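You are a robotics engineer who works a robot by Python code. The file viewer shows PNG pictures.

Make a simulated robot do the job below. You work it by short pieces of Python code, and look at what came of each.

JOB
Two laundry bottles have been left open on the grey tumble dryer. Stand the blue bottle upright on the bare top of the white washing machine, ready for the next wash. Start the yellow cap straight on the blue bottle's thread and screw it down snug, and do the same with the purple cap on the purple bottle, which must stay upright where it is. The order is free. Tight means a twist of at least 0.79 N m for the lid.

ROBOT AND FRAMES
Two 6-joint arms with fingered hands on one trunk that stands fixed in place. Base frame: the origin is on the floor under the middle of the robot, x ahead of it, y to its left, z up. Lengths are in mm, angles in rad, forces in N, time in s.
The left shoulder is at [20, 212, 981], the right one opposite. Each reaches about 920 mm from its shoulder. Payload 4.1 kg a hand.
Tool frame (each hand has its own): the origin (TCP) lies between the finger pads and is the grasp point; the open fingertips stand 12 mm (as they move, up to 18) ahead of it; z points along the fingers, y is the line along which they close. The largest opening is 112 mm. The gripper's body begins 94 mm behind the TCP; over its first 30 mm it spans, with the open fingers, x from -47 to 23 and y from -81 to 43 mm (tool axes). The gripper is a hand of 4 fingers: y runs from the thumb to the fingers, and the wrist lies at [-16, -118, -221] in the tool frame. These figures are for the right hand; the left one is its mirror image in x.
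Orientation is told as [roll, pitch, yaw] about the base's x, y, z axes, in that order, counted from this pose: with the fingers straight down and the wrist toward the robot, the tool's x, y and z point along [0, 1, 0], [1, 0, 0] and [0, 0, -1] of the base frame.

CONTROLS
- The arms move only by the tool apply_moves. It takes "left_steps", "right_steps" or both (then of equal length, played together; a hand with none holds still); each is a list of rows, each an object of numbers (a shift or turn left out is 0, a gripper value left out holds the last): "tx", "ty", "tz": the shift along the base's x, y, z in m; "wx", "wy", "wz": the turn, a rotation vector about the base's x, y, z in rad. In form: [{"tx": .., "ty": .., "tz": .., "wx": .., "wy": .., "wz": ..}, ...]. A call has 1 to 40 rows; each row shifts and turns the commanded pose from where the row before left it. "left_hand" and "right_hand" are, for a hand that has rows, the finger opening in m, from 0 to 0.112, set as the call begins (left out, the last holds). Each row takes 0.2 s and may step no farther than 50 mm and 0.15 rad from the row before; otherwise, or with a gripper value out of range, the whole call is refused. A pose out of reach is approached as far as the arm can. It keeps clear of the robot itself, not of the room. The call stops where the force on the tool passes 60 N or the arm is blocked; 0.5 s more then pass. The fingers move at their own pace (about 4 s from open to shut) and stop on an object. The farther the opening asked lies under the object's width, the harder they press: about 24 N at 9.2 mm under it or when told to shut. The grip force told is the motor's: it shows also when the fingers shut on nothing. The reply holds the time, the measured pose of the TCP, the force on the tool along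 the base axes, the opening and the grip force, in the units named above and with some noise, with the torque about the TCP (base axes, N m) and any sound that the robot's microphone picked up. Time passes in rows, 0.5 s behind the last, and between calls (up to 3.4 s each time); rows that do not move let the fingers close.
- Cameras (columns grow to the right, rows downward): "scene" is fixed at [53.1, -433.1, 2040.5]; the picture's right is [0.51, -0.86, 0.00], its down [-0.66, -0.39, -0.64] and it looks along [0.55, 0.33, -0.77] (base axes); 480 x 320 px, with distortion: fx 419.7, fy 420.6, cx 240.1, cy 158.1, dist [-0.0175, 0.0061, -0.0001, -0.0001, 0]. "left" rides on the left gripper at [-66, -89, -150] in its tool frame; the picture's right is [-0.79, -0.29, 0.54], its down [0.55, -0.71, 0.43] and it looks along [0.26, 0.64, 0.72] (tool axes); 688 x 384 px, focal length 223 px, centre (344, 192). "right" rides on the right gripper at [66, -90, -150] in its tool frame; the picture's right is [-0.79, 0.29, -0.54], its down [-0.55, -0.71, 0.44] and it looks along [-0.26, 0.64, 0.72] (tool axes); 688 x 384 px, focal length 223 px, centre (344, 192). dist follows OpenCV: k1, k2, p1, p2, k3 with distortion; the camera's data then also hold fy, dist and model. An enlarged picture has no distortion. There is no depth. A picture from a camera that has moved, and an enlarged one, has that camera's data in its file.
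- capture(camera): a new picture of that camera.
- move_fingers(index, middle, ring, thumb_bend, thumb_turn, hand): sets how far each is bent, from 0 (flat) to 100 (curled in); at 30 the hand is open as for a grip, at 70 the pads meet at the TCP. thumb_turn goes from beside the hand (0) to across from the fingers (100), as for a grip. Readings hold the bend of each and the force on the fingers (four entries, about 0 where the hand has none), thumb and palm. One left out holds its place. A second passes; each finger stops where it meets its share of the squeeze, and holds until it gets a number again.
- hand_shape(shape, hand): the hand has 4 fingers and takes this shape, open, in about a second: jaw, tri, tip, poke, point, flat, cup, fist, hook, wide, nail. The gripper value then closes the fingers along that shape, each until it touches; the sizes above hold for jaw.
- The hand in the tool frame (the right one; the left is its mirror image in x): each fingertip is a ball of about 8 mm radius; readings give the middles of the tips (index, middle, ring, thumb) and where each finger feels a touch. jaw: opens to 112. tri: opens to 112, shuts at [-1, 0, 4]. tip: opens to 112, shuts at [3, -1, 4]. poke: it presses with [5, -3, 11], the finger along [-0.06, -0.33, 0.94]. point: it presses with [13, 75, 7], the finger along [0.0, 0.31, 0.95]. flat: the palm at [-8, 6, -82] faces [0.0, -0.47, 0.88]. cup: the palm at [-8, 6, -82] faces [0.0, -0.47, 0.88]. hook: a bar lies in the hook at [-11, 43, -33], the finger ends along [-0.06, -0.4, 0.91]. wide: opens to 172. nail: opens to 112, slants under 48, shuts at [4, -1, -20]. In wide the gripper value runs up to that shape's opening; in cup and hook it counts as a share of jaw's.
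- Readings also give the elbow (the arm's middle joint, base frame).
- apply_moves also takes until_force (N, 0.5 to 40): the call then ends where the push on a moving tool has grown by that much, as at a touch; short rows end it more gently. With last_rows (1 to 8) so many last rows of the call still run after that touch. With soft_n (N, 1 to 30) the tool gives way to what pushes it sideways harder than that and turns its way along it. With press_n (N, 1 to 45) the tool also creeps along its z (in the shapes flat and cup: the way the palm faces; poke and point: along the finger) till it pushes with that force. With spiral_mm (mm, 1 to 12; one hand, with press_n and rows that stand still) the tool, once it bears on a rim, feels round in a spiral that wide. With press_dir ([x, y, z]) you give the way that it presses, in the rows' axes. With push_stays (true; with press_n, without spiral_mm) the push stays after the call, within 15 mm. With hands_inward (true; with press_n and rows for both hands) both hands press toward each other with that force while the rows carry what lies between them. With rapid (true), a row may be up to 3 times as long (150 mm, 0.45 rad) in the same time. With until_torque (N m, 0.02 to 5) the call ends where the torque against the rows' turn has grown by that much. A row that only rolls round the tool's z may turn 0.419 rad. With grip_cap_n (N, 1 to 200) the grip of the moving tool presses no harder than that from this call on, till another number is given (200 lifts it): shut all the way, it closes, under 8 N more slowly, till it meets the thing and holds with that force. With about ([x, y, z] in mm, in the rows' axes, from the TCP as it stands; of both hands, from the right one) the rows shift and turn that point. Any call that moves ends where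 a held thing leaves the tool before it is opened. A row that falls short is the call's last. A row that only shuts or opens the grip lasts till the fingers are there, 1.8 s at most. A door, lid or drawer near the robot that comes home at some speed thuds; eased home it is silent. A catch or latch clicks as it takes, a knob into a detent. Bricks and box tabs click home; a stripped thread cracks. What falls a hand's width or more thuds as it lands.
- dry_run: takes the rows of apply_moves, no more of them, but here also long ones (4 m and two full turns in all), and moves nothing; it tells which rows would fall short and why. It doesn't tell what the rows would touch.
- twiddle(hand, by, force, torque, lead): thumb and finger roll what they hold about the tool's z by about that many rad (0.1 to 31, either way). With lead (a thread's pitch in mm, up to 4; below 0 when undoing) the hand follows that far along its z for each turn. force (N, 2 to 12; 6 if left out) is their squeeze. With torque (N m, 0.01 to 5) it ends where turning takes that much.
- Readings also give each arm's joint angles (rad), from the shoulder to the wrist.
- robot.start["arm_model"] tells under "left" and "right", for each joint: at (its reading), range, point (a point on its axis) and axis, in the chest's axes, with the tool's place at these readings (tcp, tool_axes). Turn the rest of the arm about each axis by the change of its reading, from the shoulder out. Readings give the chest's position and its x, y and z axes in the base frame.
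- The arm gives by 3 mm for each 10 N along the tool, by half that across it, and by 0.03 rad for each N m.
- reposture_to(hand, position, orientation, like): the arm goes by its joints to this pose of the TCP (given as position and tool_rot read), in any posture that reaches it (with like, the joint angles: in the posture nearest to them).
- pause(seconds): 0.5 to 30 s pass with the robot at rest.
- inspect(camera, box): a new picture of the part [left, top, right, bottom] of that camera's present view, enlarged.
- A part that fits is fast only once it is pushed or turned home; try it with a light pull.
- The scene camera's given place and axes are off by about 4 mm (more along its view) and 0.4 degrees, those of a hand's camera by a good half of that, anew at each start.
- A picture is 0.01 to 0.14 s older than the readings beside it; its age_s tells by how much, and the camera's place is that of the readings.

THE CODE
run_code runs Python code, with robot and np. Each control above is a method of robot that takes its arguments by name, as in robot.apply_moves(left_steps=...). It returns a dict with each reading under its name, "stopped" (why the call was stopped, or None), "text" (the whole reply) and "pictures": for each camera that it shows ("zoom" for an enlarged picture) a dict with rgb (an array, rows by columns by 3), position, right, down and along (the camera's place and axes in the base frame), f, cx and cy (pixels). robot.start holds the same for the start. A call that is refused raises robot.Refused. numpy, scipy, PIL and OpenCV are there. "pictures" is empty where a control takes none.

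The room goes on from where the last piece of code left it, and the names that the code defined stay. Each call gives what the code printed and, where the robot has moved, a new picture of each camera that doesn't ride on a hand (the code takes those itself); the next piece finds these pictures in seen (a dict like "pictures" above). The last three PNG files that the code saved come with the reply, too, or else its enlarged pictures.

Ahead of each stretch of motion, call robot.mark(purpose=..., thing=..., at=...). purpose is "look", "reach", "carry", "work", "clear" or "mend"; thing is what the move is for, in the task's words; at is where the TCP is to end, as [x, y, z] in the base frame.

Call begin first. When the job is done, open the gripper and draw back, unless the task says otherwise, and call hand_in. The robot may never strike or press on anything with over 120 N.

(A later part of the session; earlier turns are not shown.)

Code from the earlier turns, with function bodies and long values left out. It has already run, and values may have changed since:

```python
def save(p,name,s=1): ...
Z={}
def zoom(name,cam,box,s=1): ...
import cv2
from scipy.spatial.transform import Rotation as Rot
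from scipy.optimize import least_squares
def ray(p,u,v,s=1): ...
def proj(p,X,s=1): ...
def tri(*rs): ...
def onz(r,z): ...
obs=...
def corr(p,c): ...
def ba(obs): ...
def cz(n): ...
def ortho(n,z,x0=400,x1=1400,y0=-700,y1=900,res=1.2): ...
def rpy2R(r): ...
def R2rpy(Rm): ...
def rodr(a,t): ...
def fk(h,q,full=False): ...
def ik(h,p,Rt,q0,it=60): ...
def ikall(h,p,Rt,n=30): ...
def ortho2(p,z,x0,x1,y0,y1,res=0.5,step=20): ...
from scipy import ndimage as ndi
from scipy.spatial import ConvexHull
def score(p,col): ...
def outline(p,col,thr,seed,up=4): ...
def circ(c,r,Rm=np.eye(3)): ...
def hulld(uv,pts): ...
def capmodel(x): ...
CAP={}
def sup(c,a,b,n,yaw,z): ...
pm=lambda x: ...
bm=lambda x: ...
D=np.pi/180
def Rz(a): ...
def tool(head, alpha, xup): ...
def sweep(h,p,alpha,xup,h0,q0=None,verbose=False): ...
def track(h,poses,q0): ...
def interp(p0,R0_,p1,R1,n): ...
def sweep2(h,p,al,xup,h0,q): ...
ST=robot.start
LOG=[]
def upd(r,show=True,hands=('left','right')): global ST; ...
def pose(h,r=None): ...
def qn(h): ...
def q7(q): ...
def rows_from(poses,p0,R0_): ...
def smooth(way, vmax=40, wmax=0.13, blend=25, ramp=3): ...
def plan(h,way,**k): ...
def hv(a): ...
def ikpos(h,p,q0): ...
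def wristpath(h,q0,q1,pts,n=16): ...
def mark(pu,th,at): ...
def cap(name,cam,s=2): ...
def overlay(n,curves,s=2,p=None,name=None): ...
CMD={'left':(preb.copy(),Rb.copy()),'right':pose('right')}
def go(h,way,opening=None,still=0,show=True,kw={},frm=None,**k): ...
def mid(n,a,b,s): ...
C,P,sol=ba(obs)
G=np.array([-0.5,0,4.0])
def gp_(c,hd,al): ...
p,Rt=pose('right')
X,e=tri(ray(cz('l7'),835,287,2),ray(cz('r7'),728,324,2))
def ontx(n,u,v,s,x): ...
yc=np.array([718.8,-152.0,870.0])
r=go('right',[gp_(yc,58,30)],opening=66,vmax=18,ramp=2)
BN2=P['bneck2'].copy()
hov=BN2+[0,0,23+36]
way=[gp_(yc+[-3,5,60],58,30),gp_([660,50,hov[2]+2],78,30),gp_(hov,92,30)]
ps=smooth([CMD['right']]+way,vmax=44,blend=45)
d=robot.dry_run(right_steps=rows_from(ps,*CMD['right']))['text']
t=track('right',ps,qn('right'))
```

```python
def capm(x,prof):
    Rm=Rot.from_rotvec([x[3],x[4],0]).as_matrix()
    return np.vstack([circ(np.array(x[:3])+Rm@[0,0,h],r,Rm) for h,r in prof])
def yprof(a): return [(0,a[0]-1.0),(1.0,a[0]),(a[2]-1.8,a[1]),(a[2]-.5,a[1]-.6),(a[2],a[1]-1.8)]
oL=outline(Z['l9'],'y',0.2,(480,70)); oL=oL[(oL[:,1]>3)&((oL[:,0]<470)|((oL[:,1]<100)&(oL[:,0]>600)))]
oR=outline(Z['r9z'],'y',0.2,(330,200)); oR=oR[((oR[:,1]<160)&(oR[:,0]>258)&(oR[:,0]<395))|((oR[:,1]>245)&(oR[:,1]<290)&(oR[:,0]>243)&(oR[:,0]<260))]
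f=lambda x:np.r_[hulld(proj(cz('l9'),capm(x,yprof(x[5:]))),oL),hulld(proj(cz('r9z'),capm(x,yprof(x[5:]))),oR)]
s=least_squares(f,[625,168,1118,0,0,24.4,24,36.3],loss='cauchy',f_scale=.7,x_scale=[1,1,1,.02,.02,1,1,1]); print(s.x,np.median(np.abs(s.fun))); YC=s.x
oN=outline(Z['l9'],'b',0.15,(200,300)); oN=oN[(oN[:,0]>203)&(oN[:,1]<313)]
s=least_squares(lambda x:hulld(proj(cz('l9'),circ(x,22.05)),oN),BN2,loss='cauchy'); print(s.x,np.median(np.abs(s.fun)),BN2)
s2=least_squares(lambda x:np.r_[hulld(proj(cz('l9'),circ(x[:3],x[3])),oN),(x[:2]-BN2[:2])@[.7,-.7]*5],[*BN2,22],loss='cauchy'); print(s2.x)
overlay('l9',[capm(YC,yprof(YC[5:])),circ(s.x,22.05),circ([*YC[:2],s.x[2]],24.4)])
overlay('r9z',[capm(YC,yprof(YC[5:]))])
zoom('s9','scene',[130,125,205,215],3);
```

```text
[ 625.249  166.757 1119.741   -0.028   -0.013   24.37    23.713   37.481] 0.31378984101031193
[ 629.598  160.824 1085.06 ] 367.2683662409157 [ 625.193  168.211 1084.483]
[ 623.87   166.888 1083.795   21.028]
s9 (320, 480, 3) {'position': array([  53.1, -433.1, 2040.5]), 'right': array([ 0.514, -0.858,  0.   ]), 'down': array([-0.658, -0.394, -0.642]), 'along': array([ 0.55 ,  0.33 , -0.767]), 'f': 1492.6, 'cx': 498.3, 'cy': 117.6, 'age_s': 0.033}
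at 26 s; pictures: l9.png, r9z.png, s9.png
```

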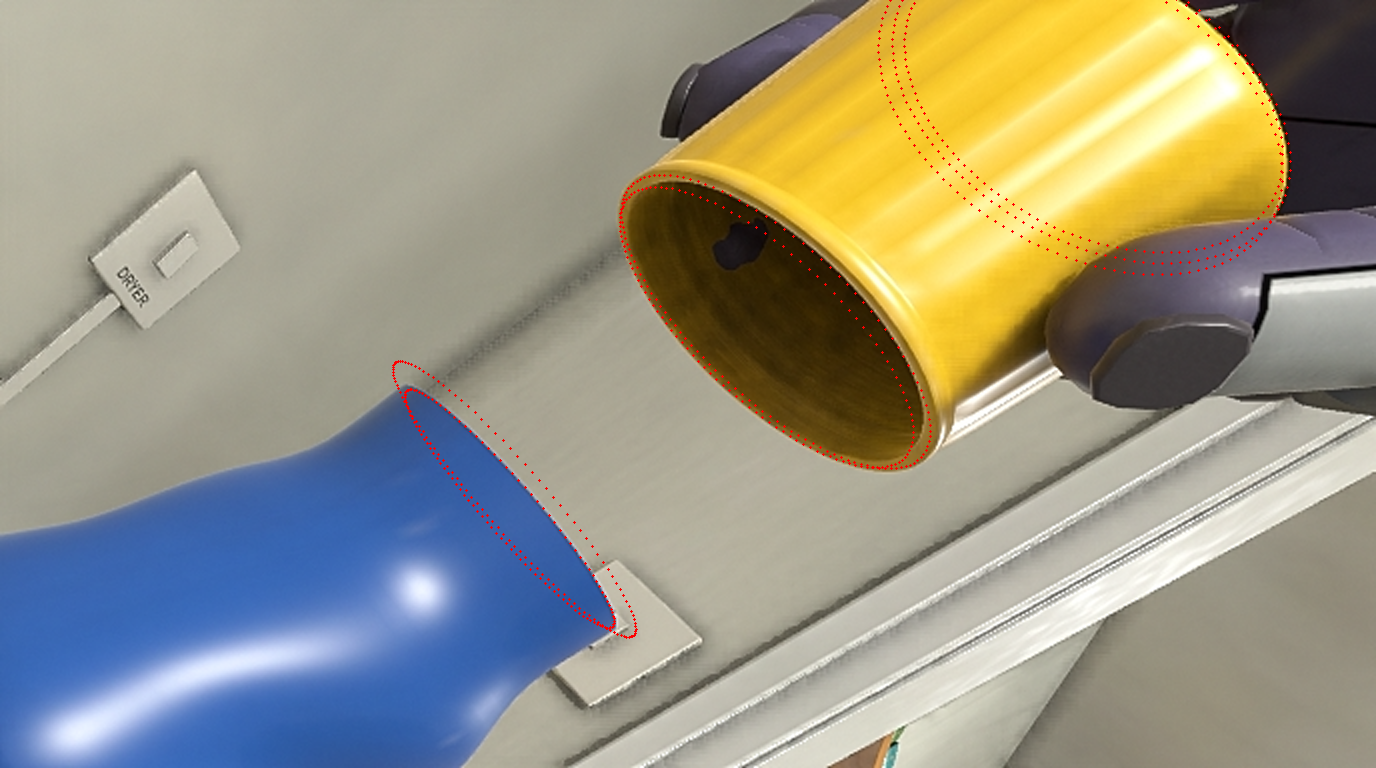

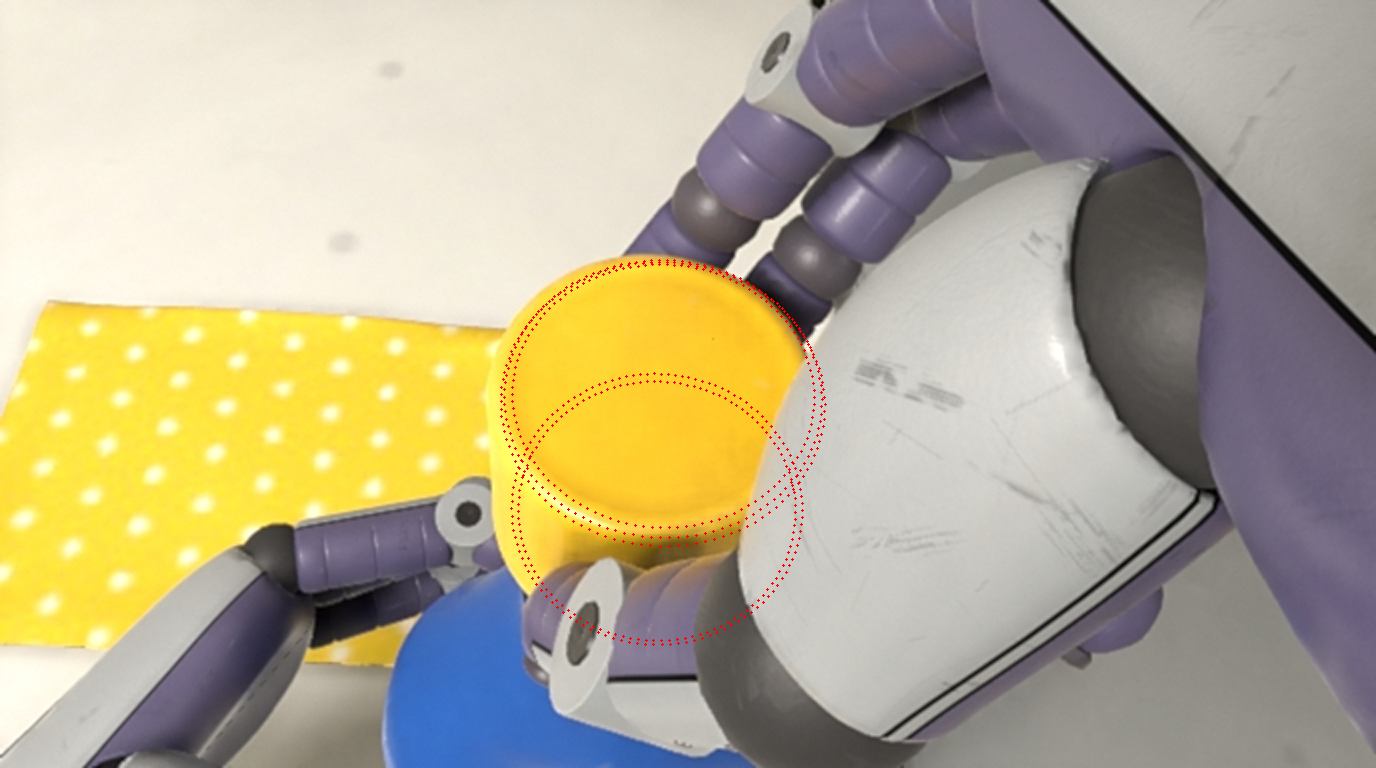

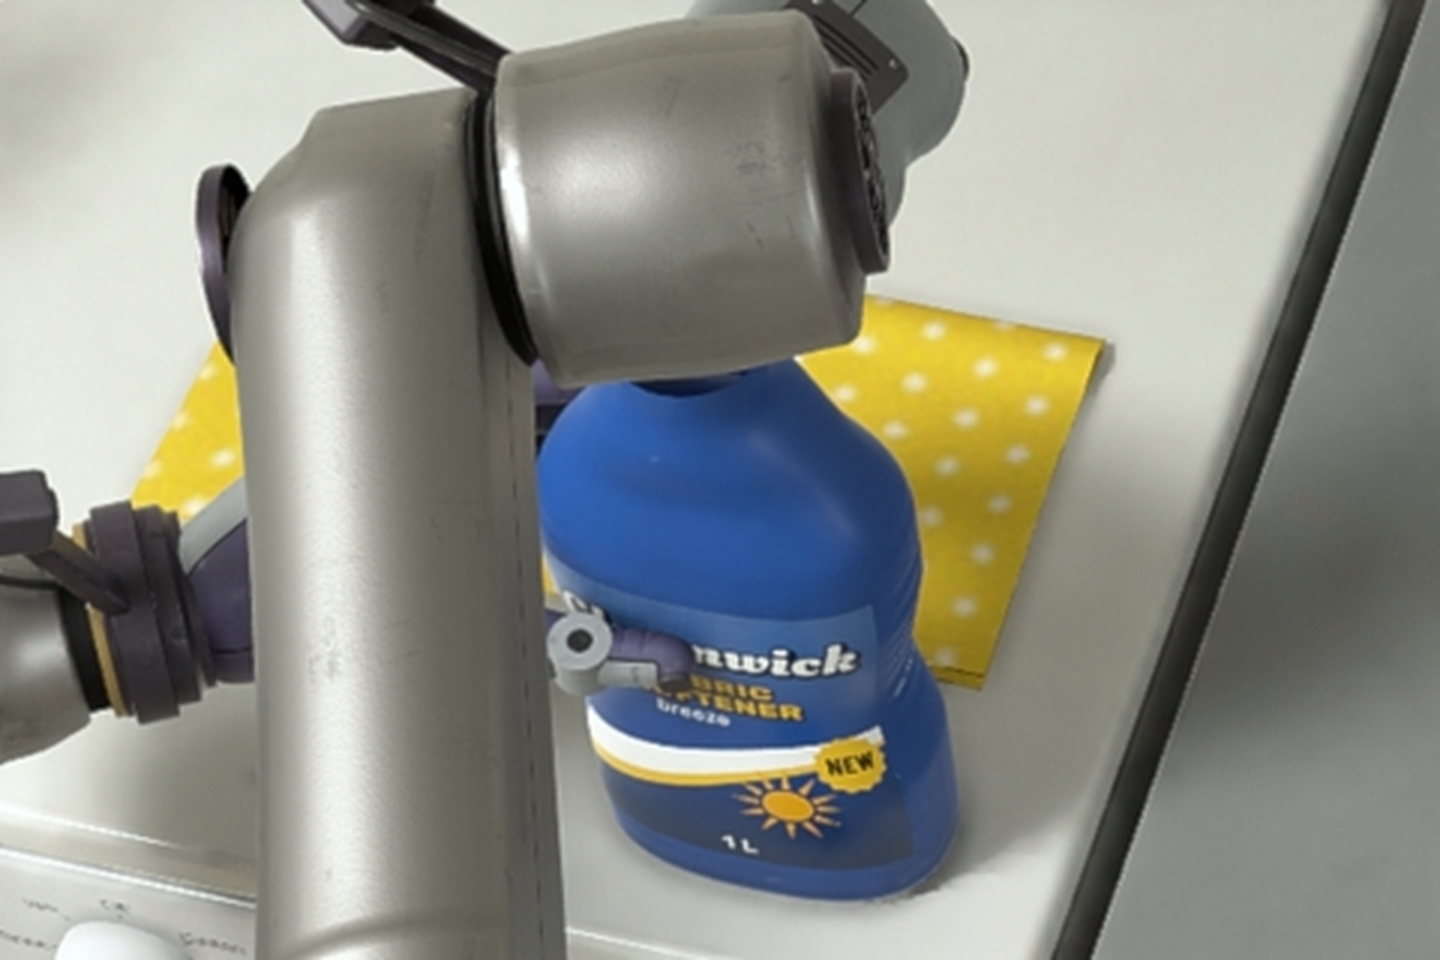

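```python
oR=outline(Z['r8'],'y',0.2,(330,200)); oR=oR[((oR[:,1]<170)&(oR[:,0]<395))|((oR[:,1]<290)&(oR[:,0]<260))]
oL2=oL[~((oL[:,0]>335)&(oL[:,0]<440)&(oL[:,1]<70))]
for fix in (0,1):
    f=lambda x:np.r_[hulld(proj(cz('l9'),capm(x,yprof(x[5:]))),oL2),hulld(proj(cz('r9z'),capm(x,yprof(x[5:]))),oR),x[3:5]*1e4*fix]
    s=least_squares(f,[625,168,1118,0,0,24.4,24,36.3],x_scale=[1,1,1,.02,.02,1,1,1]); print(s.x,np.median(np.abs(s.fun)),np.abs(s.fun).max()); YC=s.x
oN=outline(Z['l9'],'b',0.15,(200,300)); oN=oN[(oN[:,0]>201)&(oN[:,1]<314)&(oN[:,0]<315)&(oN[:,1]>185)]
s=least_squares(lambda x:hulld(proj(cz('l9'),circ(x,22.05)),oN),BN2); print(len(oN),s.x,np.median(np.abs(s.fun)),BN2); N1=s.x
oN5=outline(Z['l5b'],'b',0.15,(300,250)); oN5=oN5[(oN5[:,0]>345)&(oN5[:,1]<224)]
s=least_squares(lambda x:hulld(proj(cz('l5b'),circ(x,22.05)),oN5),BN2); print(s.x,np.median(np.abs(s.fun)))
for n,pts,sc in (('s5b',[(555,465),(873,445),(732,336),(695,577)],3),('r5',[(573,236),(754,283),(622,208),(705,311)],2)):
    Q=np.array([onz(ray(cz(n),u,v,sc),BN2[2]) for u,v in pts]); print(n,Q[:,:2]-BN2[:2],np.linalg.norm(Q[:,:2]-BN2[:2],axis=1))
overlay('l9',[capm(YC,yprof(YC[5:])),circ(N1,22.05),circ([*YC[:2],N1[2]],24.4)])
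overlay('s9',[circ(BN2,22.05)],3)
overlay('s5b',[circ(BN2,22.05)],3)
```

```text
[ 624.542  168.432 1119.704    0.002    0.005   24.194   25.492   35.358] 0.9273377877181872 9.46586057661358
[ 624.615  168.398 1119.662   -0.       0.      24.217   25.429   35.498] 0.8883268253353549 9.420036159103233
45 [ 629.4    161.009 1085.003] 0.07483200138885593 [ 625.193  168.211 1084.483]
[ 630.221  162.334 1085.01 ] 0.11201612107242909
s5b [[-12.767  17.675]
 [ 12.955 -17.946]
 [ 18.807  11.074]
 [-18.73  -11.273]] [21.804 22.133 21.825 21.861]
r5 [[-11.716  17.697]
 [ 12.405 -18.619]
 [ 10.553  19.2  ]
 [-10.66  -18.902]] [21.223 22.373 21.909 21.701]
at 26 s; pictures: l9.png, s9.png, s5b.png
```

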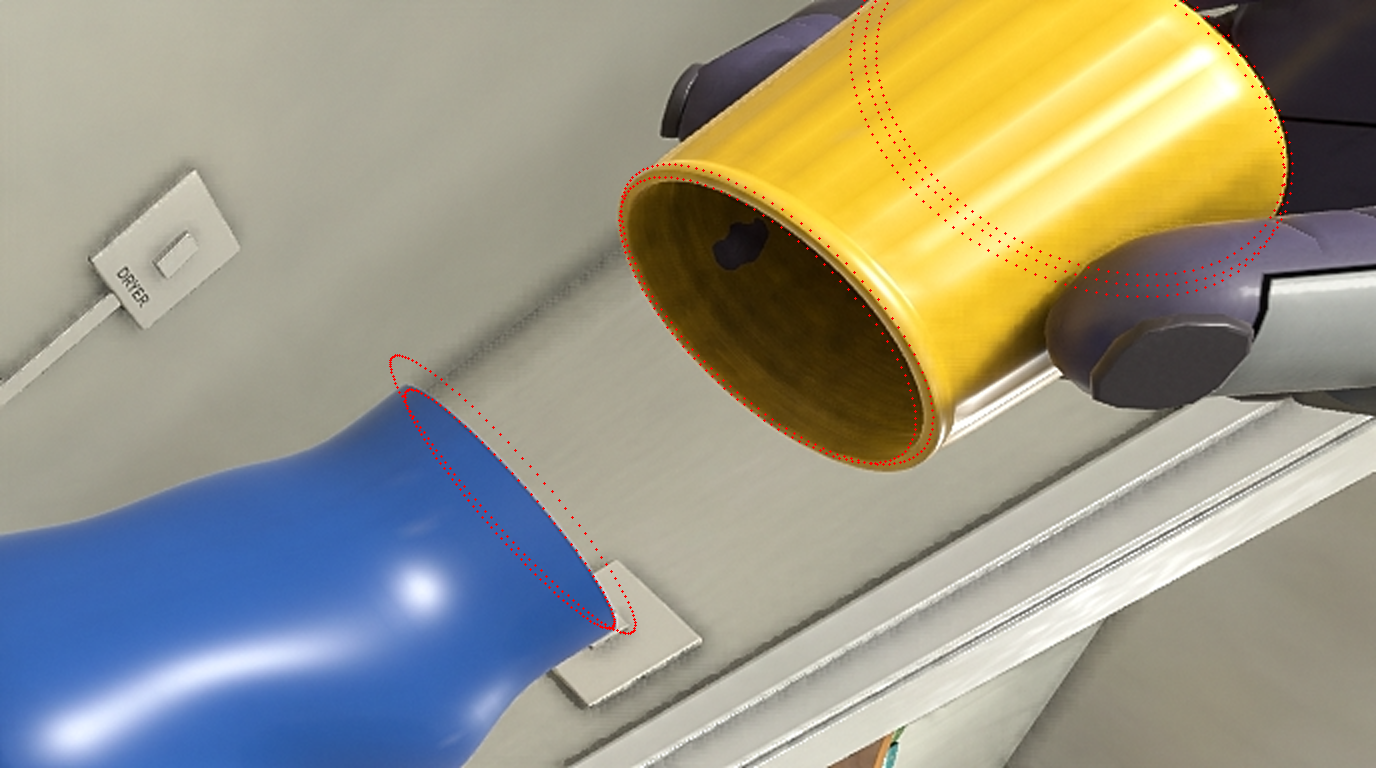

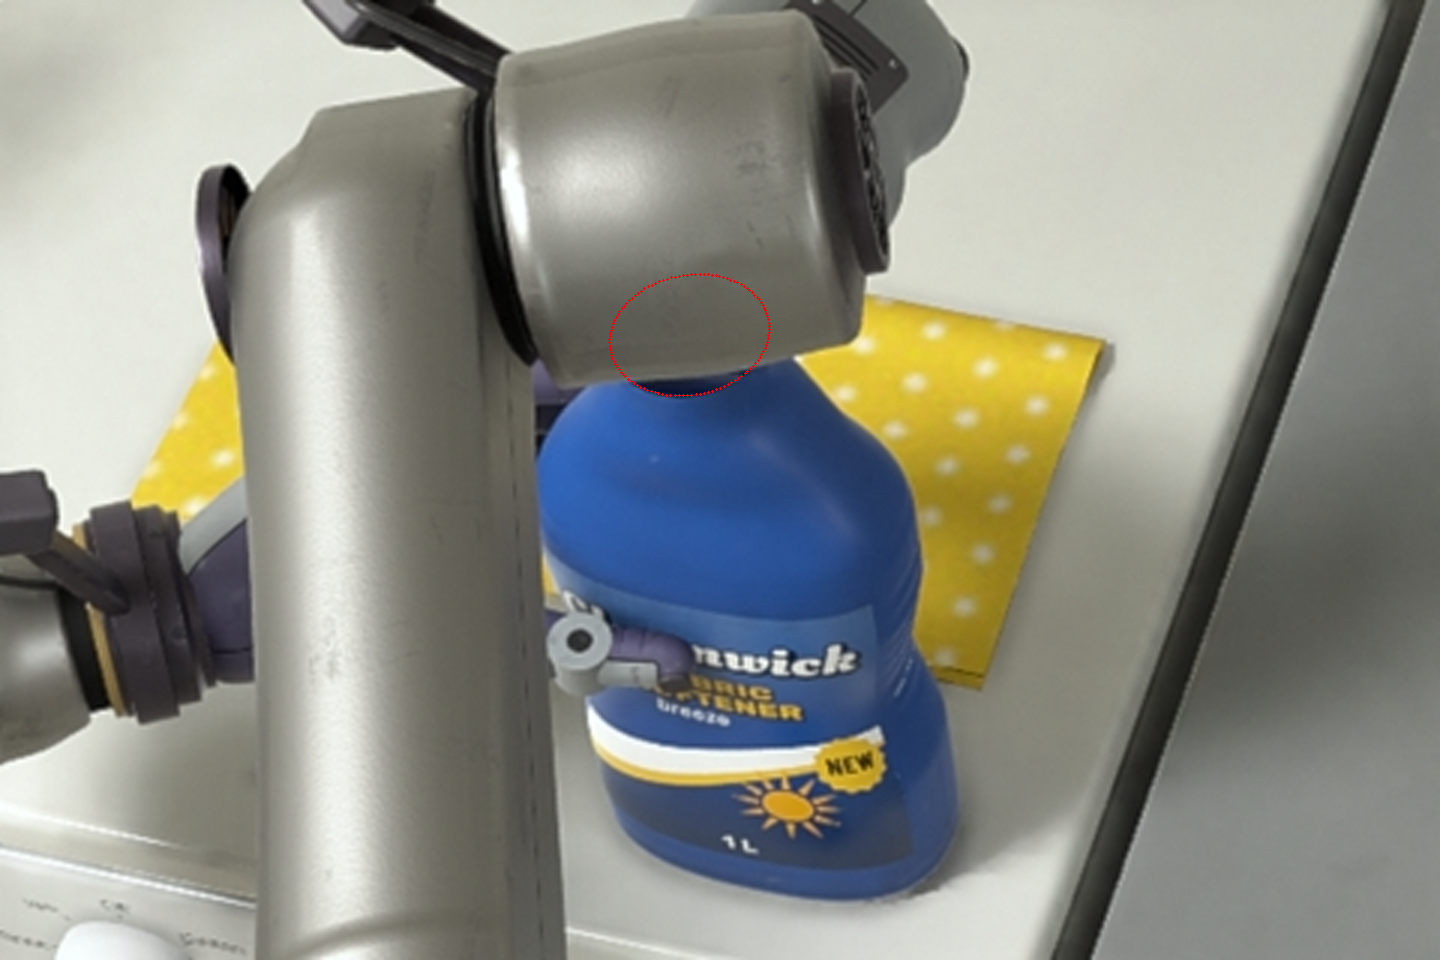

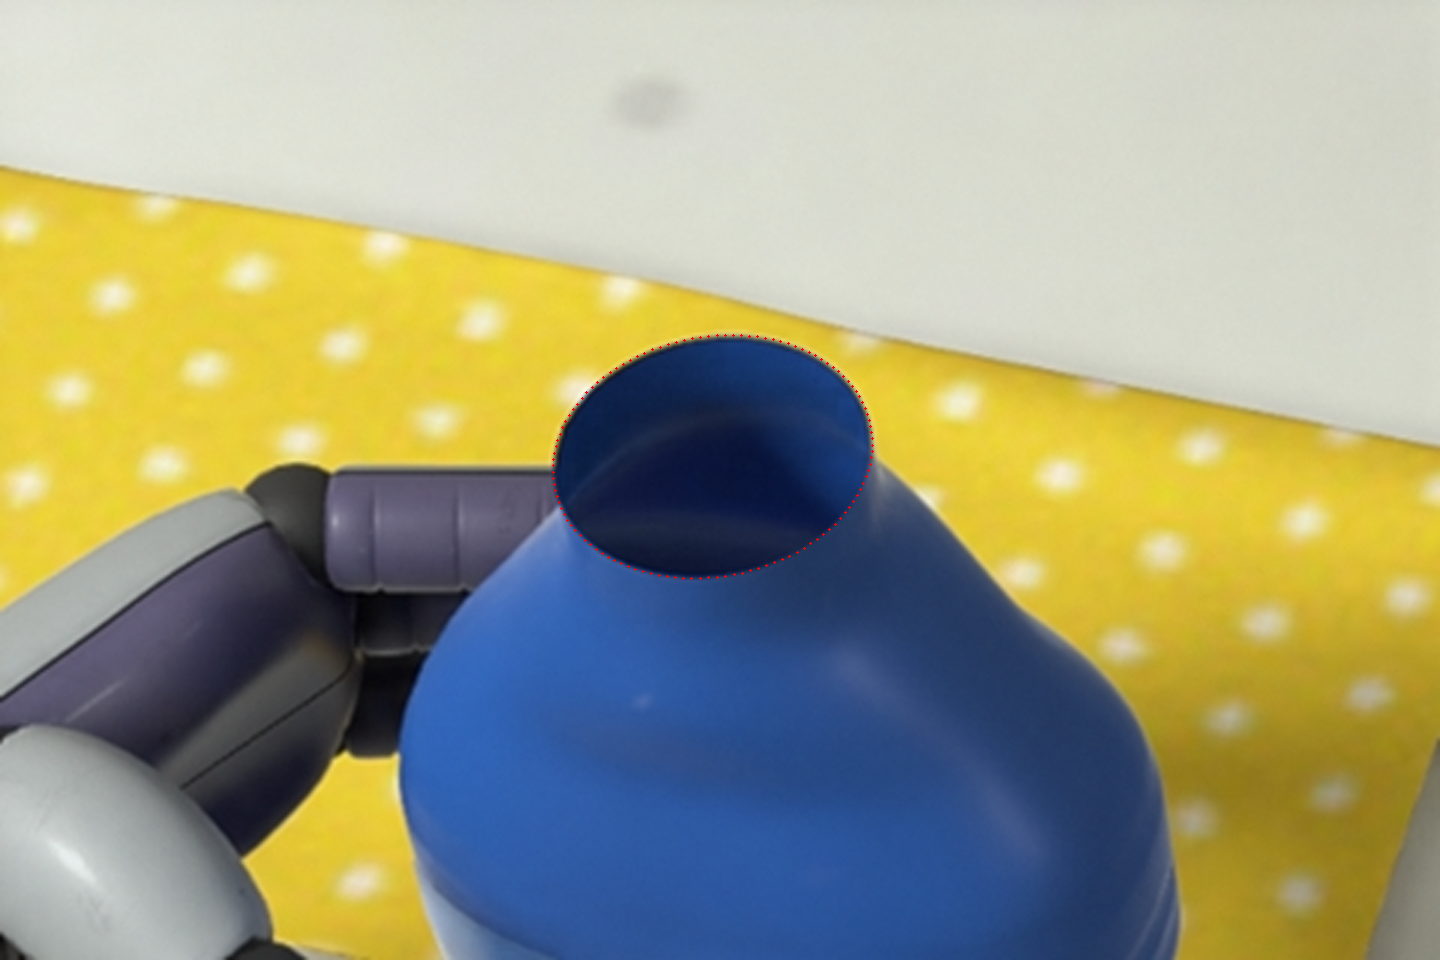

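```python
def refine(n,pts,nrm,w=3.5):
    a=cv2.GaussianBlur(np.asarray(Z[n]['rgb']).astype(float),(0,0),0.8); ts=np.arange(-w,w+.01,.25); out=[]
    for p_,n_ in zip(pts,nrm):
        xy=p_+ts[:,None]*n_-0.5
        if xy.min()<1 or xy[:,0].max()>a.shape[1]-2 or xy[:,1].max()>a.shape[0]-2: continue
        v=np.stack([ndi.map_coordinates(a[...,c],[xy[:,1],xy[:,0]],order=1) for c in range(3)],1)
        g=np.linalg.norm(ndi.gaussian_filter1d(v,2.5,axis=0,order=1),axis=1); i=g.argmax()
        if 1<i<len(ts)-2 and g[i]>1.2: out.append(p_+ts[i]*n_)
    return np.array(out)
def edgepts(n,X,cam=None,col=None,thr=None,w=3.5,step=5):
    uv=proj(cz(n) if cam is None else cam,X); H=ConvexHull(uv); V=uv[H.vertices]; V=np.r_[V,V[:1]]
    s=np.r_[0,np.cumsum(np.linalg.norm(np.diff(V,axis=0),axis=1))]; t=np.arange(0,s[-1],step)
    I=lambda t:np.stack([np.interp(t%s[-1],s,V[:,0]),np.interp(t%s[-1],s,V[:,1])],1)
    pts=I(t); T=I(t+1)-I(t-1); N=np.stack([T[:,1],-T[:,0]],1); N/=np.linalg.norm(N,axis=1)[:,None]
    if col:
        sc=cv2.GaussianBlur(score(Z[n],col),(0,0),.7); S=lambda q:ndi.map_coordinates(sc,[q[:,1]-.5,q[:,0]-.5],order=1)
        k=(S(pts-N*(w+1))>thr)&(S(pts+N*(w+1))<thr); pts=pts[k];N=N[k]
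    return refine(n,pts,N,w)
def corr(p,c):
    q=dict(p); Rm=Rot.from_rotvec(c[3:6]).as_matrix(); B=np.stack([p['right'],p['down'],p['along']],1)
    q['position']=np.array(p['position'])+B@c[:3]; q['right'],q['down'],q['along']=(B@Rm).T
    if len(c)>6:
        q['f']=p['f']*(1+c[6])
        if 'fy' in p: q['fy']=p['fy']*(1+c[6])
    return q
def yprof(a): return [(0,a[0]-1.0),(0.4,a[0]-.3),(1.3,a[0]),(a[2]-1.8,a[1]),(a[2]-.5,a[1]-.55),(a[2],a[1]-1.8)]
V={'bn':P['bneck'].copy(),'bn2':BN2.copy(),'dn':np.zeros(2),'rb':np.array([21.8]),'y0':np.array([718.8,-152,847.3]),'ys':np.array([24.5,24,36.2]),'y1':np.array([624.6,168.2,1119.6,0,0]),'pn':P['pneck'].copy(),'rp':np.array([25.9])}
items=[(n,lambda V:circ(V['bn'],V['rb'][0]),None,None) for n in ('s_bneck','l_blue','r_blue')]+[('l1z',lambda V:circ(V['bn'],V['rb'][0]),'b',.15)]
items+=[(n,lambda V:circ(V['bn2'],V['rb'][0]),None,None) for n in ('s5b','r5')]+[('l5b',lambda V:circ(V['bn2'],V['rb'][0]),'b',.15),('l9',lambda V:circ(V['bn2']+[*V['dn'],0],V['rb'][0]),'b',.15)]
items+=[(n,lambda V:capm([*V['y0'],0,0],yprof(V['ys'])),'y',.25) for n in ('s_caps','l_caps','r_caps','l5c','r7z','r8a')]
Z['r9c']=dict(Z['r9z'],rgb=Z['r8']['rgb'])
items+=[(n,lambda V:capm(V['y1']*[1,1,1,.02,.02],yprof(V['ys'])),'y',.25) for n in ('l9','r9c')]
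items+=[('s_pneck',lambda V:circ(V['pn'],V['rp'][0]),None,None),('l5p',lambda V:circ(V['pn'],V['rp'][0]),'p',.1)]
SG={'s':np.array([3,3,5,.005,.005,.005,.005]),'l':np.array([2,2,2.5,.003,.003,.003,.005]),'r':np.array([2,2,2.5,.003,.003,.003,.005])}
C={k:np.r_[v,0][:7] for k,v in C.items()}
pobs={k:obs[k] for k in ('dcorner','wcorner','plabel','blabel','blabel2')}
for k in pobs: V[k]=P[k].copy()
def bundle(ws=(6,3.5,2.5)):
    global C,V
    for w in ws:
        E=[edgepts(n,fn(V),col=col,thr=thr,w=w) for n,fn,col,thr in items]
        keys=list(V); sz=np.cumsum([len(V[k]) for k in keys])[:-1]
        def un(x): return {c:x[7*i:7*i+7]*SG[c] for i,c in enumerate('slr')},dict(zip(keys,np.split(x[21:],sz)))
        def f(x,parts=False):
            c,v=un(x); r=[hulld(proj(corr(Z[n],c[n[0]]),fn(v)),e)*.5 for (n,fn,_,_),e in zip(items,E) if len(e)]
            if parts: return r
            r+=[proj(corr(Z[im],c[im[0]]),v[k])[0]-np.array([u,vv])/s for k in pobs for im,u,vv,s in pobs[k]]
            return np.concatenate([x[:21],v['dn']]+r)
        s=least_squares(f,np.concatenate([C[c]/SG[c] for c in 'slr']+[V[k] for k in keys]),loss='soft_l1',f_scale=.7,max_nfev=12)
        C,V=un(s.x)
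    print((s.x[:21]).reshape(3,7)); print({k:v.round(2) for k,v in V.items()})
    print([(it[0],len(r),round(float(np.std(r)*2),2)) for it,r in zip([i for i,e in zip(items,E) if len(e)],f(s.x,True))])
bundle()
```

```text
[[ 0.073  0.065 -0.127 -0.677  0.464 -0.558 -0.127]
 [-0.285 -0.792  1.254 -0.092 -0.969 -0.424  0.141]
 [ 0.398 -0.104 -2.346  0.786 -0.556  0.715 -0.352]]
{'bn': array([ 867.86,   14.96, 1085.73]), 'bn2': array([ 625.17,  167.58, 1085.49]), 'dn': array([-0.64, -1.07]), 'rb': array([21.9]), 'y0': array([ 718.33, -152.41,  847.92]), 'ys': array([24.93, 24.36, 36.13]), 'y1': array([ 623.88,  168.41, 1121.66,   -0.26,    0.13]), 'pn': array([ 779.19, -432.48, 1101.09]), 'rp': array([26.01]), 'dcorner': array([1125.82,  208.9 ,  845.4 ]), 'wcorner': array([1118.64,  229.05,  846.7 ]), 'plabel': array([ 711.63, -390.95,  897.35]), 'blabel': array([ 813.25,   13.95, 1002.55]), 'blabel2': array([814.37,  14.14, 872.29])}
[('s_bneck', 54, 0.17), ('l_blue', 36, 0.27), ('r_blue', 41, 0.14), ('l1z', 33, 0.07), ('s5b', 59, 0.18), ('r5', 46, 0.33), ('l5b', 46, 0.35), ('l9', 34, 0.17), ('s_caps', 65, 0.18), ('l_caps', 80, 0.23), ('r_caps', 73, 0.21), ('l5c', 92, 0.45), ('r7z', 38, 0.47), ('r8a', 69, 0.49), ('l9', 79, 0.45), ('r9c', 57, 0.31), ('s_pneck', 81, 0.52), ('l5p', 29, 0.08)]
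at 26 s; pictures: none, as the robot has not moved
```

```python
AX=np.array([BN2[0]+0.6,BN2[1]-1.8])
r=go('right',[gp_([*AX,hov[2]-12],94,30),gp_([*AX,hov[2]-33],98,30)],vmax=5,ramp=1,blend=3,kw=dict(until_force=3))
def fitblue(n,zguess,show=True):
    zoom(n,'left',[420,80,580,220],2)
    N=np.r_[V['bn2'][:2]+V['dn'],V['bn2'][2]]; u=N[:2]-Z[n]['position'][:2]; u/=np.linalg.norm(u)
    x=np.r_[N[:2],zguess,0,0]; N0=N.copy()
    for w in (12,6,3):
        e=edgepts(n,capm(x,yprof(V['ys'])),col='y',thr=.25,w=w)
        x=least_squares(lambda x:np.r_[hulld(proj(cz(n),capm(x,yprof(V['ys']))),e),x[3:5]*30],x,loss='soft_l1',f_scale=.5,x_scale=[1,1,1,.02,.02]).x
    try:
        for w in (8,3):
            e=edgepts(n,circ(N,V['rb'][0]),col='b',thr=.15,w=w)
            N=least_squares(lambda N:np.r_[hulld(proj(cz(n),circ(N,V['rb'][0])),e),(N-N0)[:2]@u*3],N,loss='soft_l1',f_scale=.5).x
    except Exception as ex: print('neck hidden')
    print('cap',x,'neck',N)
    overlay(n,[capm(x,yprof(V['ys']))[240:480:2],circ(N,21.9)[::2]])
    return x,N
fitblue('l10',1121.66+r['right_position'][2]-1143.9);
```

```text
time: 27.9
right_position: [624.3, 165.5, 1133.9]
right_tool_rot: [0.522, -0.001, 0.078]
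right_contact_force: [-0.1, 0.7, -0.2]
right_ft_torque: [-0.05, -0.02, -0.01]
right_opening: 38.8
right_grasp_force: 24.0
right_shape: tri
right_bend: [56.0, 57.0, 100.0, 55.0, 100.0]
right_finger forces: [12.4, 10.9, 0.0, 0.0, 22.9, 0.1]
right_fingertips: [[8.9, 27.0, 5.1], [-10.3, 27.2, 4.7], [-27.1, -25.6, -61.9], [-0.2, -31.0, 2.8]]
right_touch: [[8.1, 23.3, 4.3], [-10.4, 22.0, 3.8], -, [1.2, -25.3, 3.3]]
right_joint angles: [-0.705, 0.916, 0.0, 0.726, -0.297, 0.92, 0.801]
right_elbow: [261.4, -87.4, 1236.3]
right joints allow a turn about the tool's z of: [0.175, -0.873]
stopped in row 5 (right hand): the force on the tool changed by as much as was asked; the commanded pose now lies on the row's line, as far along as the tool got
l10 (384, 688, 3) {'position': array([ 500.7,  294.2, 1060.4]), 'right': array([-0.133, -0.658,  0.741]), 'down': array([-0.596, -0.544, -0.591]), 'along': array([ 0.792, -0.52 , -0.319]), 'f': 611.4, 'cx': -83.9, 'cy': 307.2, 'age_s': 0.027}
cap [ 623.362  167.491 1111.335   -0.004    0.002] neck [ 624.774  166.892 1085.887]
at 28 s; pictures: scene, l10.png
```

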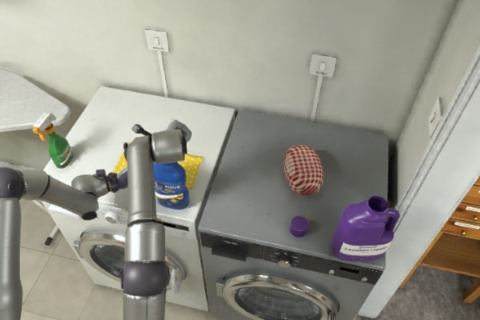

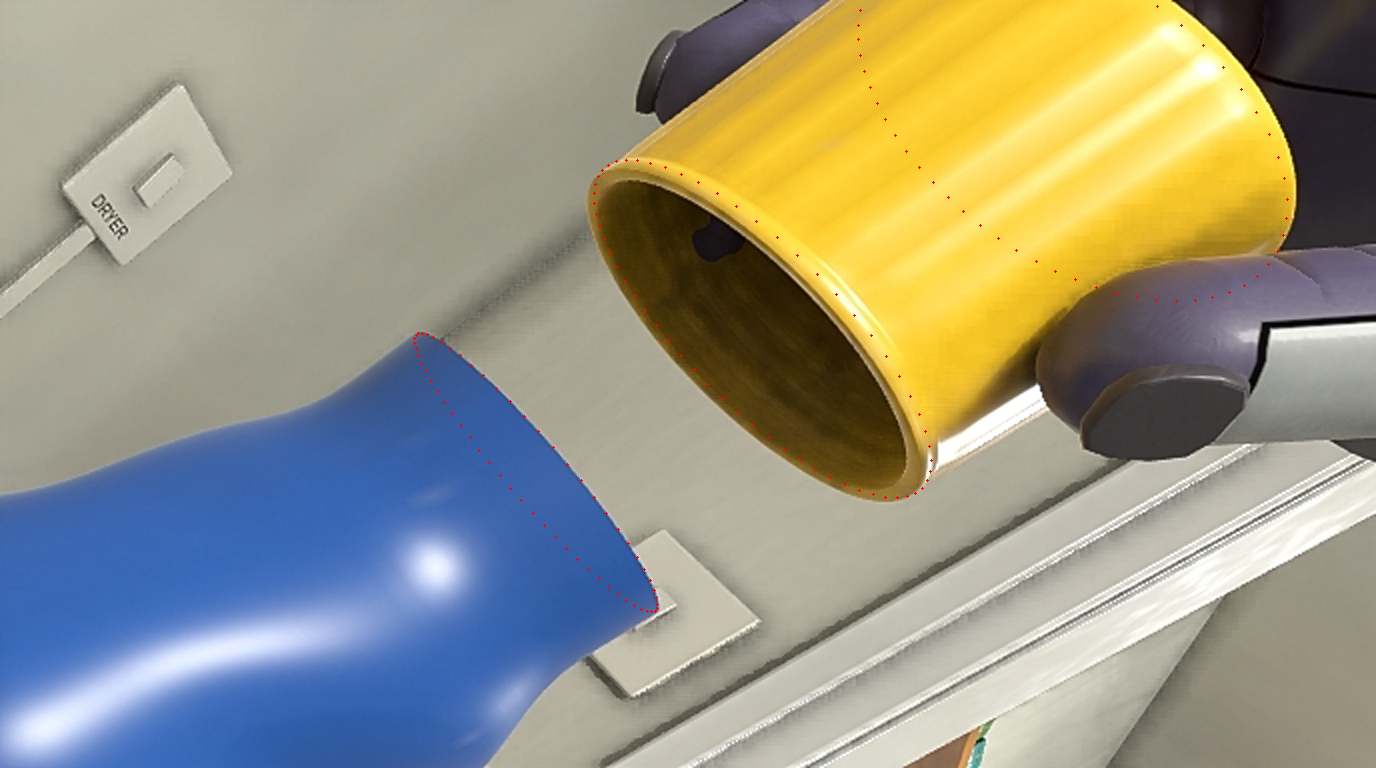

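```python
print(ST['left_contact_force'],ST['left_ft_torque'],LOG[-2]['left_contact_force'],LOG[-2]['left_ft_torque'])
def brief(r=None):
    r=ST if r is None else r
    p,Rt=pose('right',r); z=Rt[:,2]
    print('t',r['time'],'G',(p+Rt@G).round(1),'hd',round(np.arctan2(Rt[0,1],-Rt[1,1])/D,1),'al',round(np.arctan2(Rt[2,0],-z[2])/D,1),'roll',round(Rt[2,1]/D,1),'F',r.get('right_mean force',r['right_contact_force']),'T',r['right_ft_torque'],'op',r['right_opening'],'ff',r['right_finger forces'],'\n   left F',r['left_contact_force'],'T',r['left_ft_torque'],'ff',r['left_finger forces'],'| stop:',r['stopped'],[l for l in r['text'].split('\n') if not l.startswith(('left','right','chest','time','stopped'))])
p,Rt=CMD['right']
r=go('right',[(p+[1.4,-0.9,0],Rt),(p+[1.4,-0.9,-14],Rt)],vmax=1.5,ramp=1,blend=0,kw=dict(until_force=4),show=False); brief()
fitblue('l11',1121.66+r['right_position'][2]-1143.9);
```

```text
[-0.9, -0.4, -2.5] [-0.01, -0.04, -0.01] [-0.6, 0.0, -0.2] [0.06, -0.1, 0.02]
t 30.8 G [ 627.6  164.2 1117.1] hd 94.9 al 30.0 roll 0.1 F [-1.9, 1.3, -0.1] T [0.01, 0.01, 0.01] op 38.8 ff [12.3, 10.1, 0.0, 0.1, 23.1, 0.0] 
   left F [1.7, -1.1, -3.2] T [-0.01, -0.03, 0.03] ff [11.4, 9.2, 2.6, 0.0, 22.4, 0.1] | stop: None []
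l11 (384, 688, 3) {'position': array([ 501.1,  293.8, 1060.6]), 'right': array([-0.133, -0.658,  0.741]), 'down': array([-0.596, -0.545, -0.591]), 'along': array([ 0.792, -0.52 , -0.319]), 'f': 611.4, 'cx': -83.9, 'cy': 307.2, 'age_s': 0.053}
cap [ 625.559  165.655 1097.992    0.012    0.009] neck [ 624.903  166.902 1085.966]
at 31 s; pictures: scene, l11.png
```

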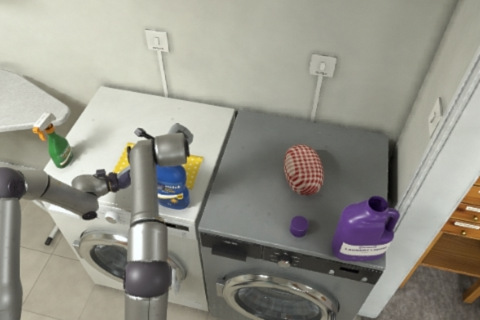

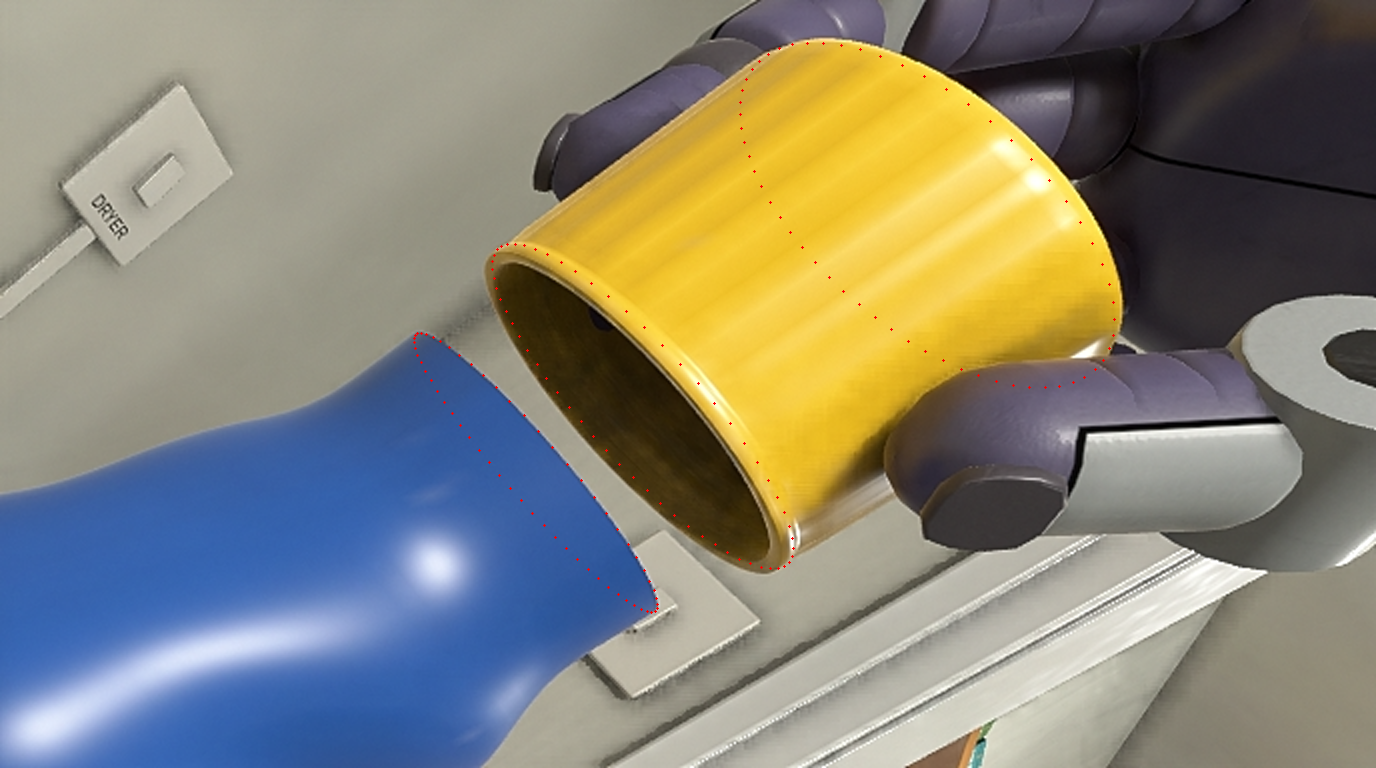

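```python
p,Rt=CMD['right']
r=go('right',[(p+[-.6,.5,-2],Rt),(p+[-.6,.5,-14],Rt)],vmax=1.5,ramp=1,blend=0,kw=dict(until_force=5),show=False); brief()
fitblue('l12',1121.66+r['right_position'][2]-1143.9);
```

```text
t 33.5 G [ 626.6  165.  1102.6] hd 94.9 al 30.0 roll 0.1 F [-1.4, 0.8, 0.7] T [0.0, 0.01, 0.0] op 38.5 ff [12.1, 10.6, 0.0, 0.0, 23.0, 0.0] 
   left F [1.2, 0.3, -3.1] T [0.06, -0.01, 0.03] ff [11.2, 9.2, 2.6, 0.0, 22.4, 0.1] | stop: None []
l12 (384, 688, 3) {'position': array([ 501. ,  294. , 1060.5]), 'right': array([-0.133, -0.658,  0.741]), 'down': array([-0.596, -0.544, -0.591]), 'along': array([ 0.792, -0.52 , -0.319]), 'f': 611.4, 'cx': -83.9, 'cy': 307.2, 'age_s': 0.047}
cap [ 624.353  166.732 1084.192    0.013    0.02 ] neck [ 624.827  166.809 1085.275]
at 34 s; pictures: scene, l12.png
```

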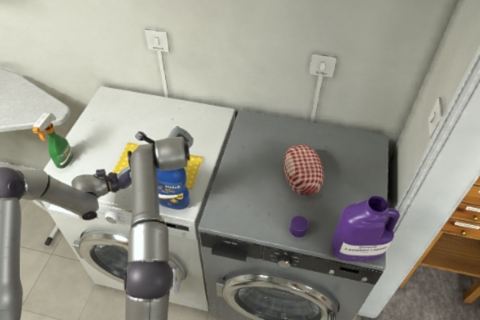

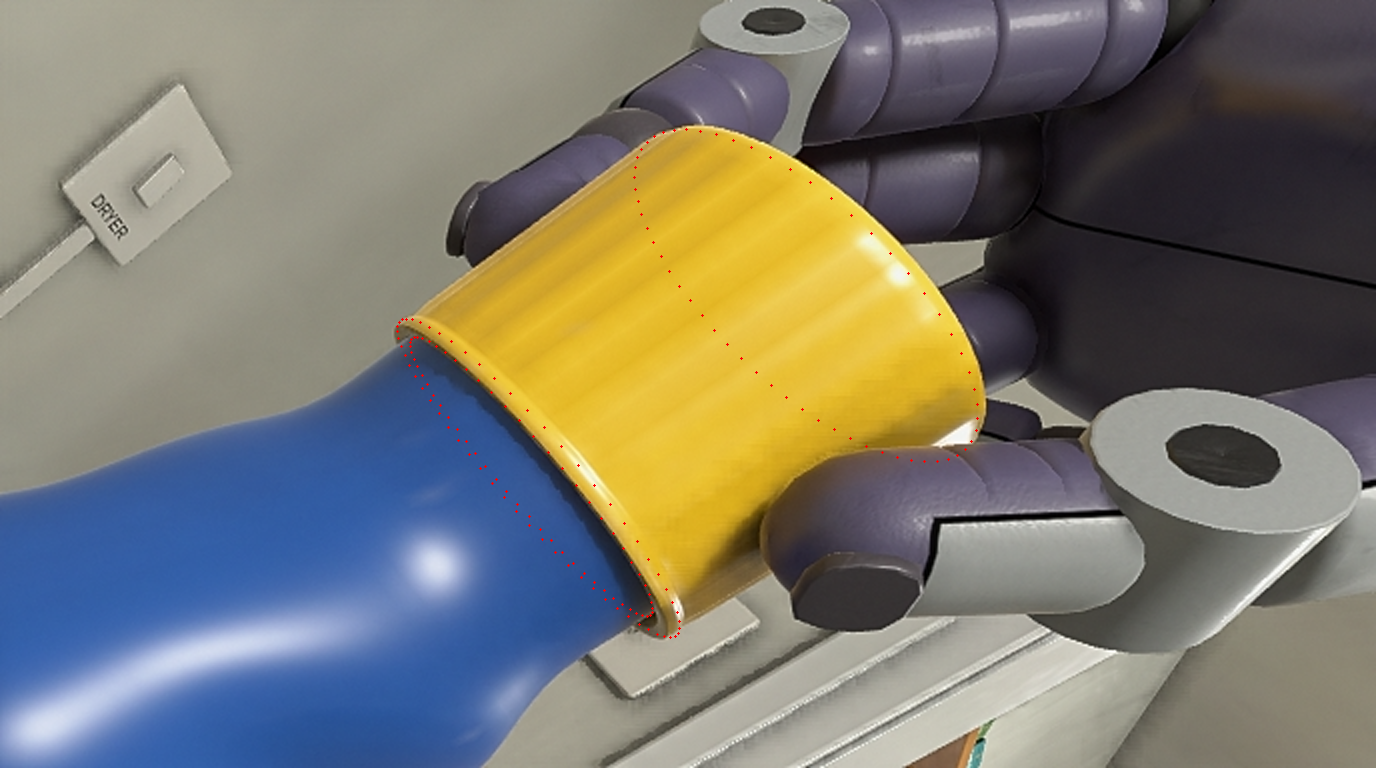

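```python
p,Rt=CMD['right']
r=go('right',[(p+[-.5,.4,-1],Rt),(p+[-.5,.4,-10],Rt)],vmax=1.0,ramp=1,blend=0,kw=dict(until_force=4),show=False); brief()
fitblue('l13',1121.66+r['right_position'][2]-1143.9+.5);
```

```text
t 35.3 G [ 626.5  166.3 1101.3] hd 94.9 al 30.0 roll 0.1 F [-0.8, 0.8, 0.7] T [0.03, 0.03, -0.06] op 38.9 ff [12.2, 10.7, 0.0, 0.1, 22.8, 0.0] 
   left F [0.6, 0.2, -3.9] T [0.04, -0.04, 0.01] ff [11.0, 9.0, 3.0, 0.0, 23.0, 0.1] | stop: stopped in row 6 (right hand): the force on the tool changed by as much as was asked; the commanded pose now lies on the row's line, as far along as the tool got []
l13 (384, 688, 3) {'position': array([ 501. ,  294.1, 1060.7]), 'right': array([-0.134, -0.658,  0.741]), 'down': array([-0.596, -0.544, -0.591]), 'along': array([ 0.792, -0.52 , -0.32 ]), 'f': 611.4, 'cx': -83.9, 'cy': 307.2, 'age_s': 0.046}
neck hidden
cap [ 624.398  167.57  1082.272    0.012    0.022] neck [ 624.527  166.51  1085.49 ]
at 35 s; pictures: scene, l13.png
```

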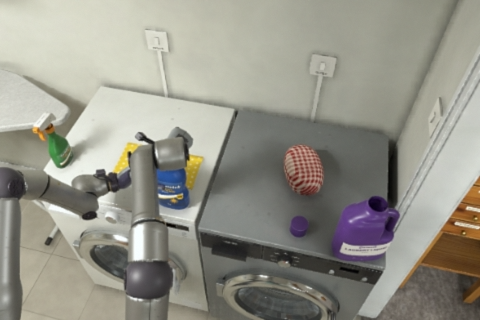

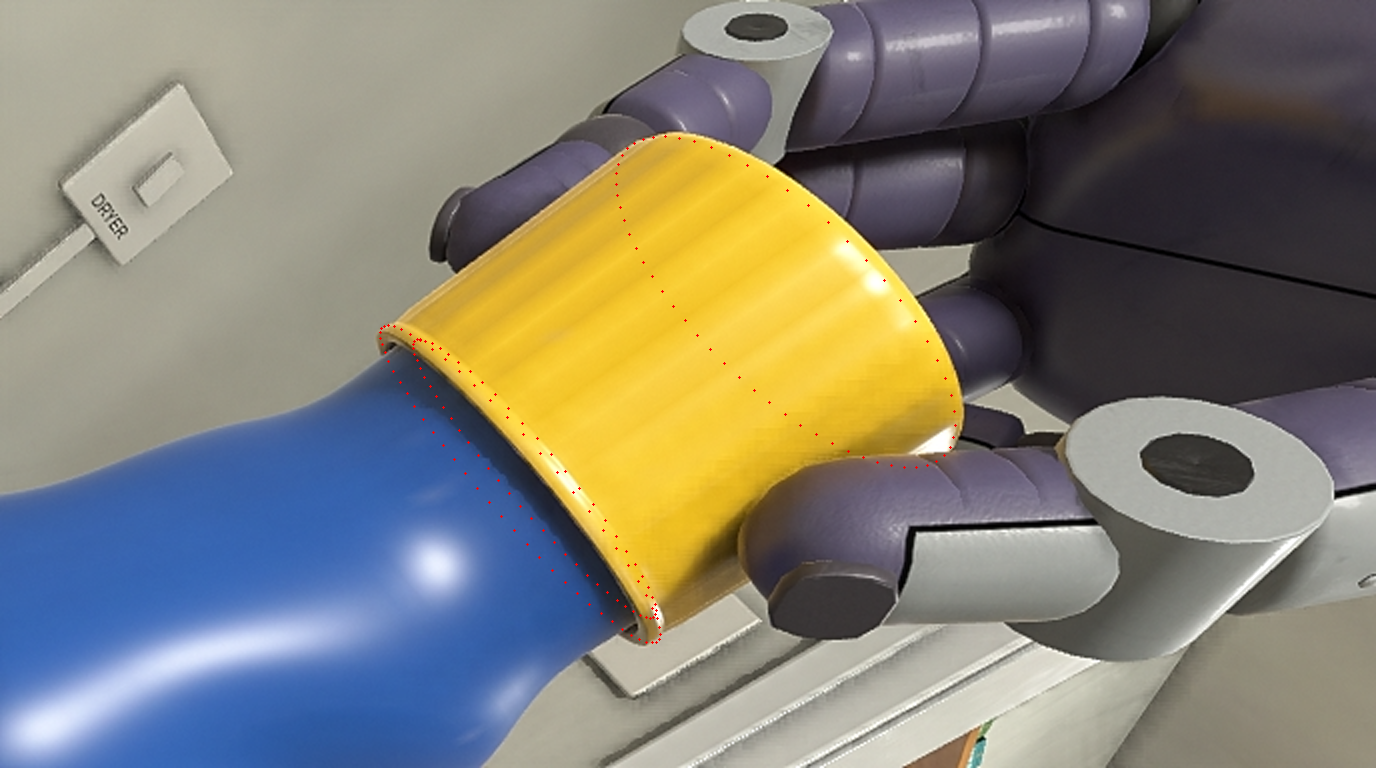

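```python
def turn(axis,ang,step=0.12,tq=0.35,press=4,pre=None,dz=0,show=True):
    p0,R_0=pose('right'); n=int(np.ceil(abs(ang)/step)); c=np.r_[axis[:2],p0[2]]; ps=[]
    Rr=R_0
    if pre is not None:
        Rr=Rot.from_rotvec(pre).as_matrix()@R_0; ps+=[(p0,Rr),(p0,Rr)]
    for i in range(1,n+1):
        M=Rz(ang*i/n); ps.append((c+M@(p0-c)+[0,0,dz*i/n],M@Rr))
    kw=dict(until_torque=tq) if tq else {}
    if press: kw.update(press_n=press,press_dir=[0,0,-1])
    r=upd(robot.apply_moves(right_steps=rows_from(ps,p0,R_0),**kw),False); CMD['right']=pose('right')
    if show: brief()
    return r
AXB=np.array([625.0,167.0])
mark('work','yellow cap',[624,165,1104])
turn(AXB,-56*D,pre=[-.008,-.015,0])
fitblue('l14',1082); zoom('r14','right',[290,160,400,300],2);
```

```text
t 38.4 G [ 626.   167.1 1100.2] hd 39.1 al 29.6 roll 1.0 F [-0.2, 0.5, 2.3] T [0.07, 0.06, 0.06] op 38.8 ff [13.2, 10.1, 0.0, 0.0, 24.4, 0.1] 
   left F [1.7, -0.6, -5.9] T [0.0, -0.04, -0.02] ff [11.1, 9.1, 3.0, 0.0, 23.0, 0.0] | stop: None []
l14 (384, 688, 3) {'position': array([ 501.1,  294.2, 1060.6]), 'right': array([-0.134, -0.658,  0.741]), 'down': array([-0.597, -0.543, -0.591]), 'along': array([ 0.791, -0.521, -0.32 ]), 'f': 611.4, 'cx': -83.9, 'cy': 307.2, 'age_s': 0.038}
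neck hidden
cap [ 625.346  166.811 1082.159    0.011   -0.005] neck [ 624.527  166.51  1085.49 ]
r14 (384, 688, 3) {'position': array([ 553.3,  225.8, 1264.7]), 'right': array([-0.562, -0.823,  0.082]), 'down': array([-0.647,  0.375, -0.664]), 'along': array([ 0.516, -0.426, -0.743]), 'f': 611.4, 'cx': 341.3, 'cy': 87.8, 'age_s': 0.036}
at 38 s; pictures: scene, l14.png, r14.png
```

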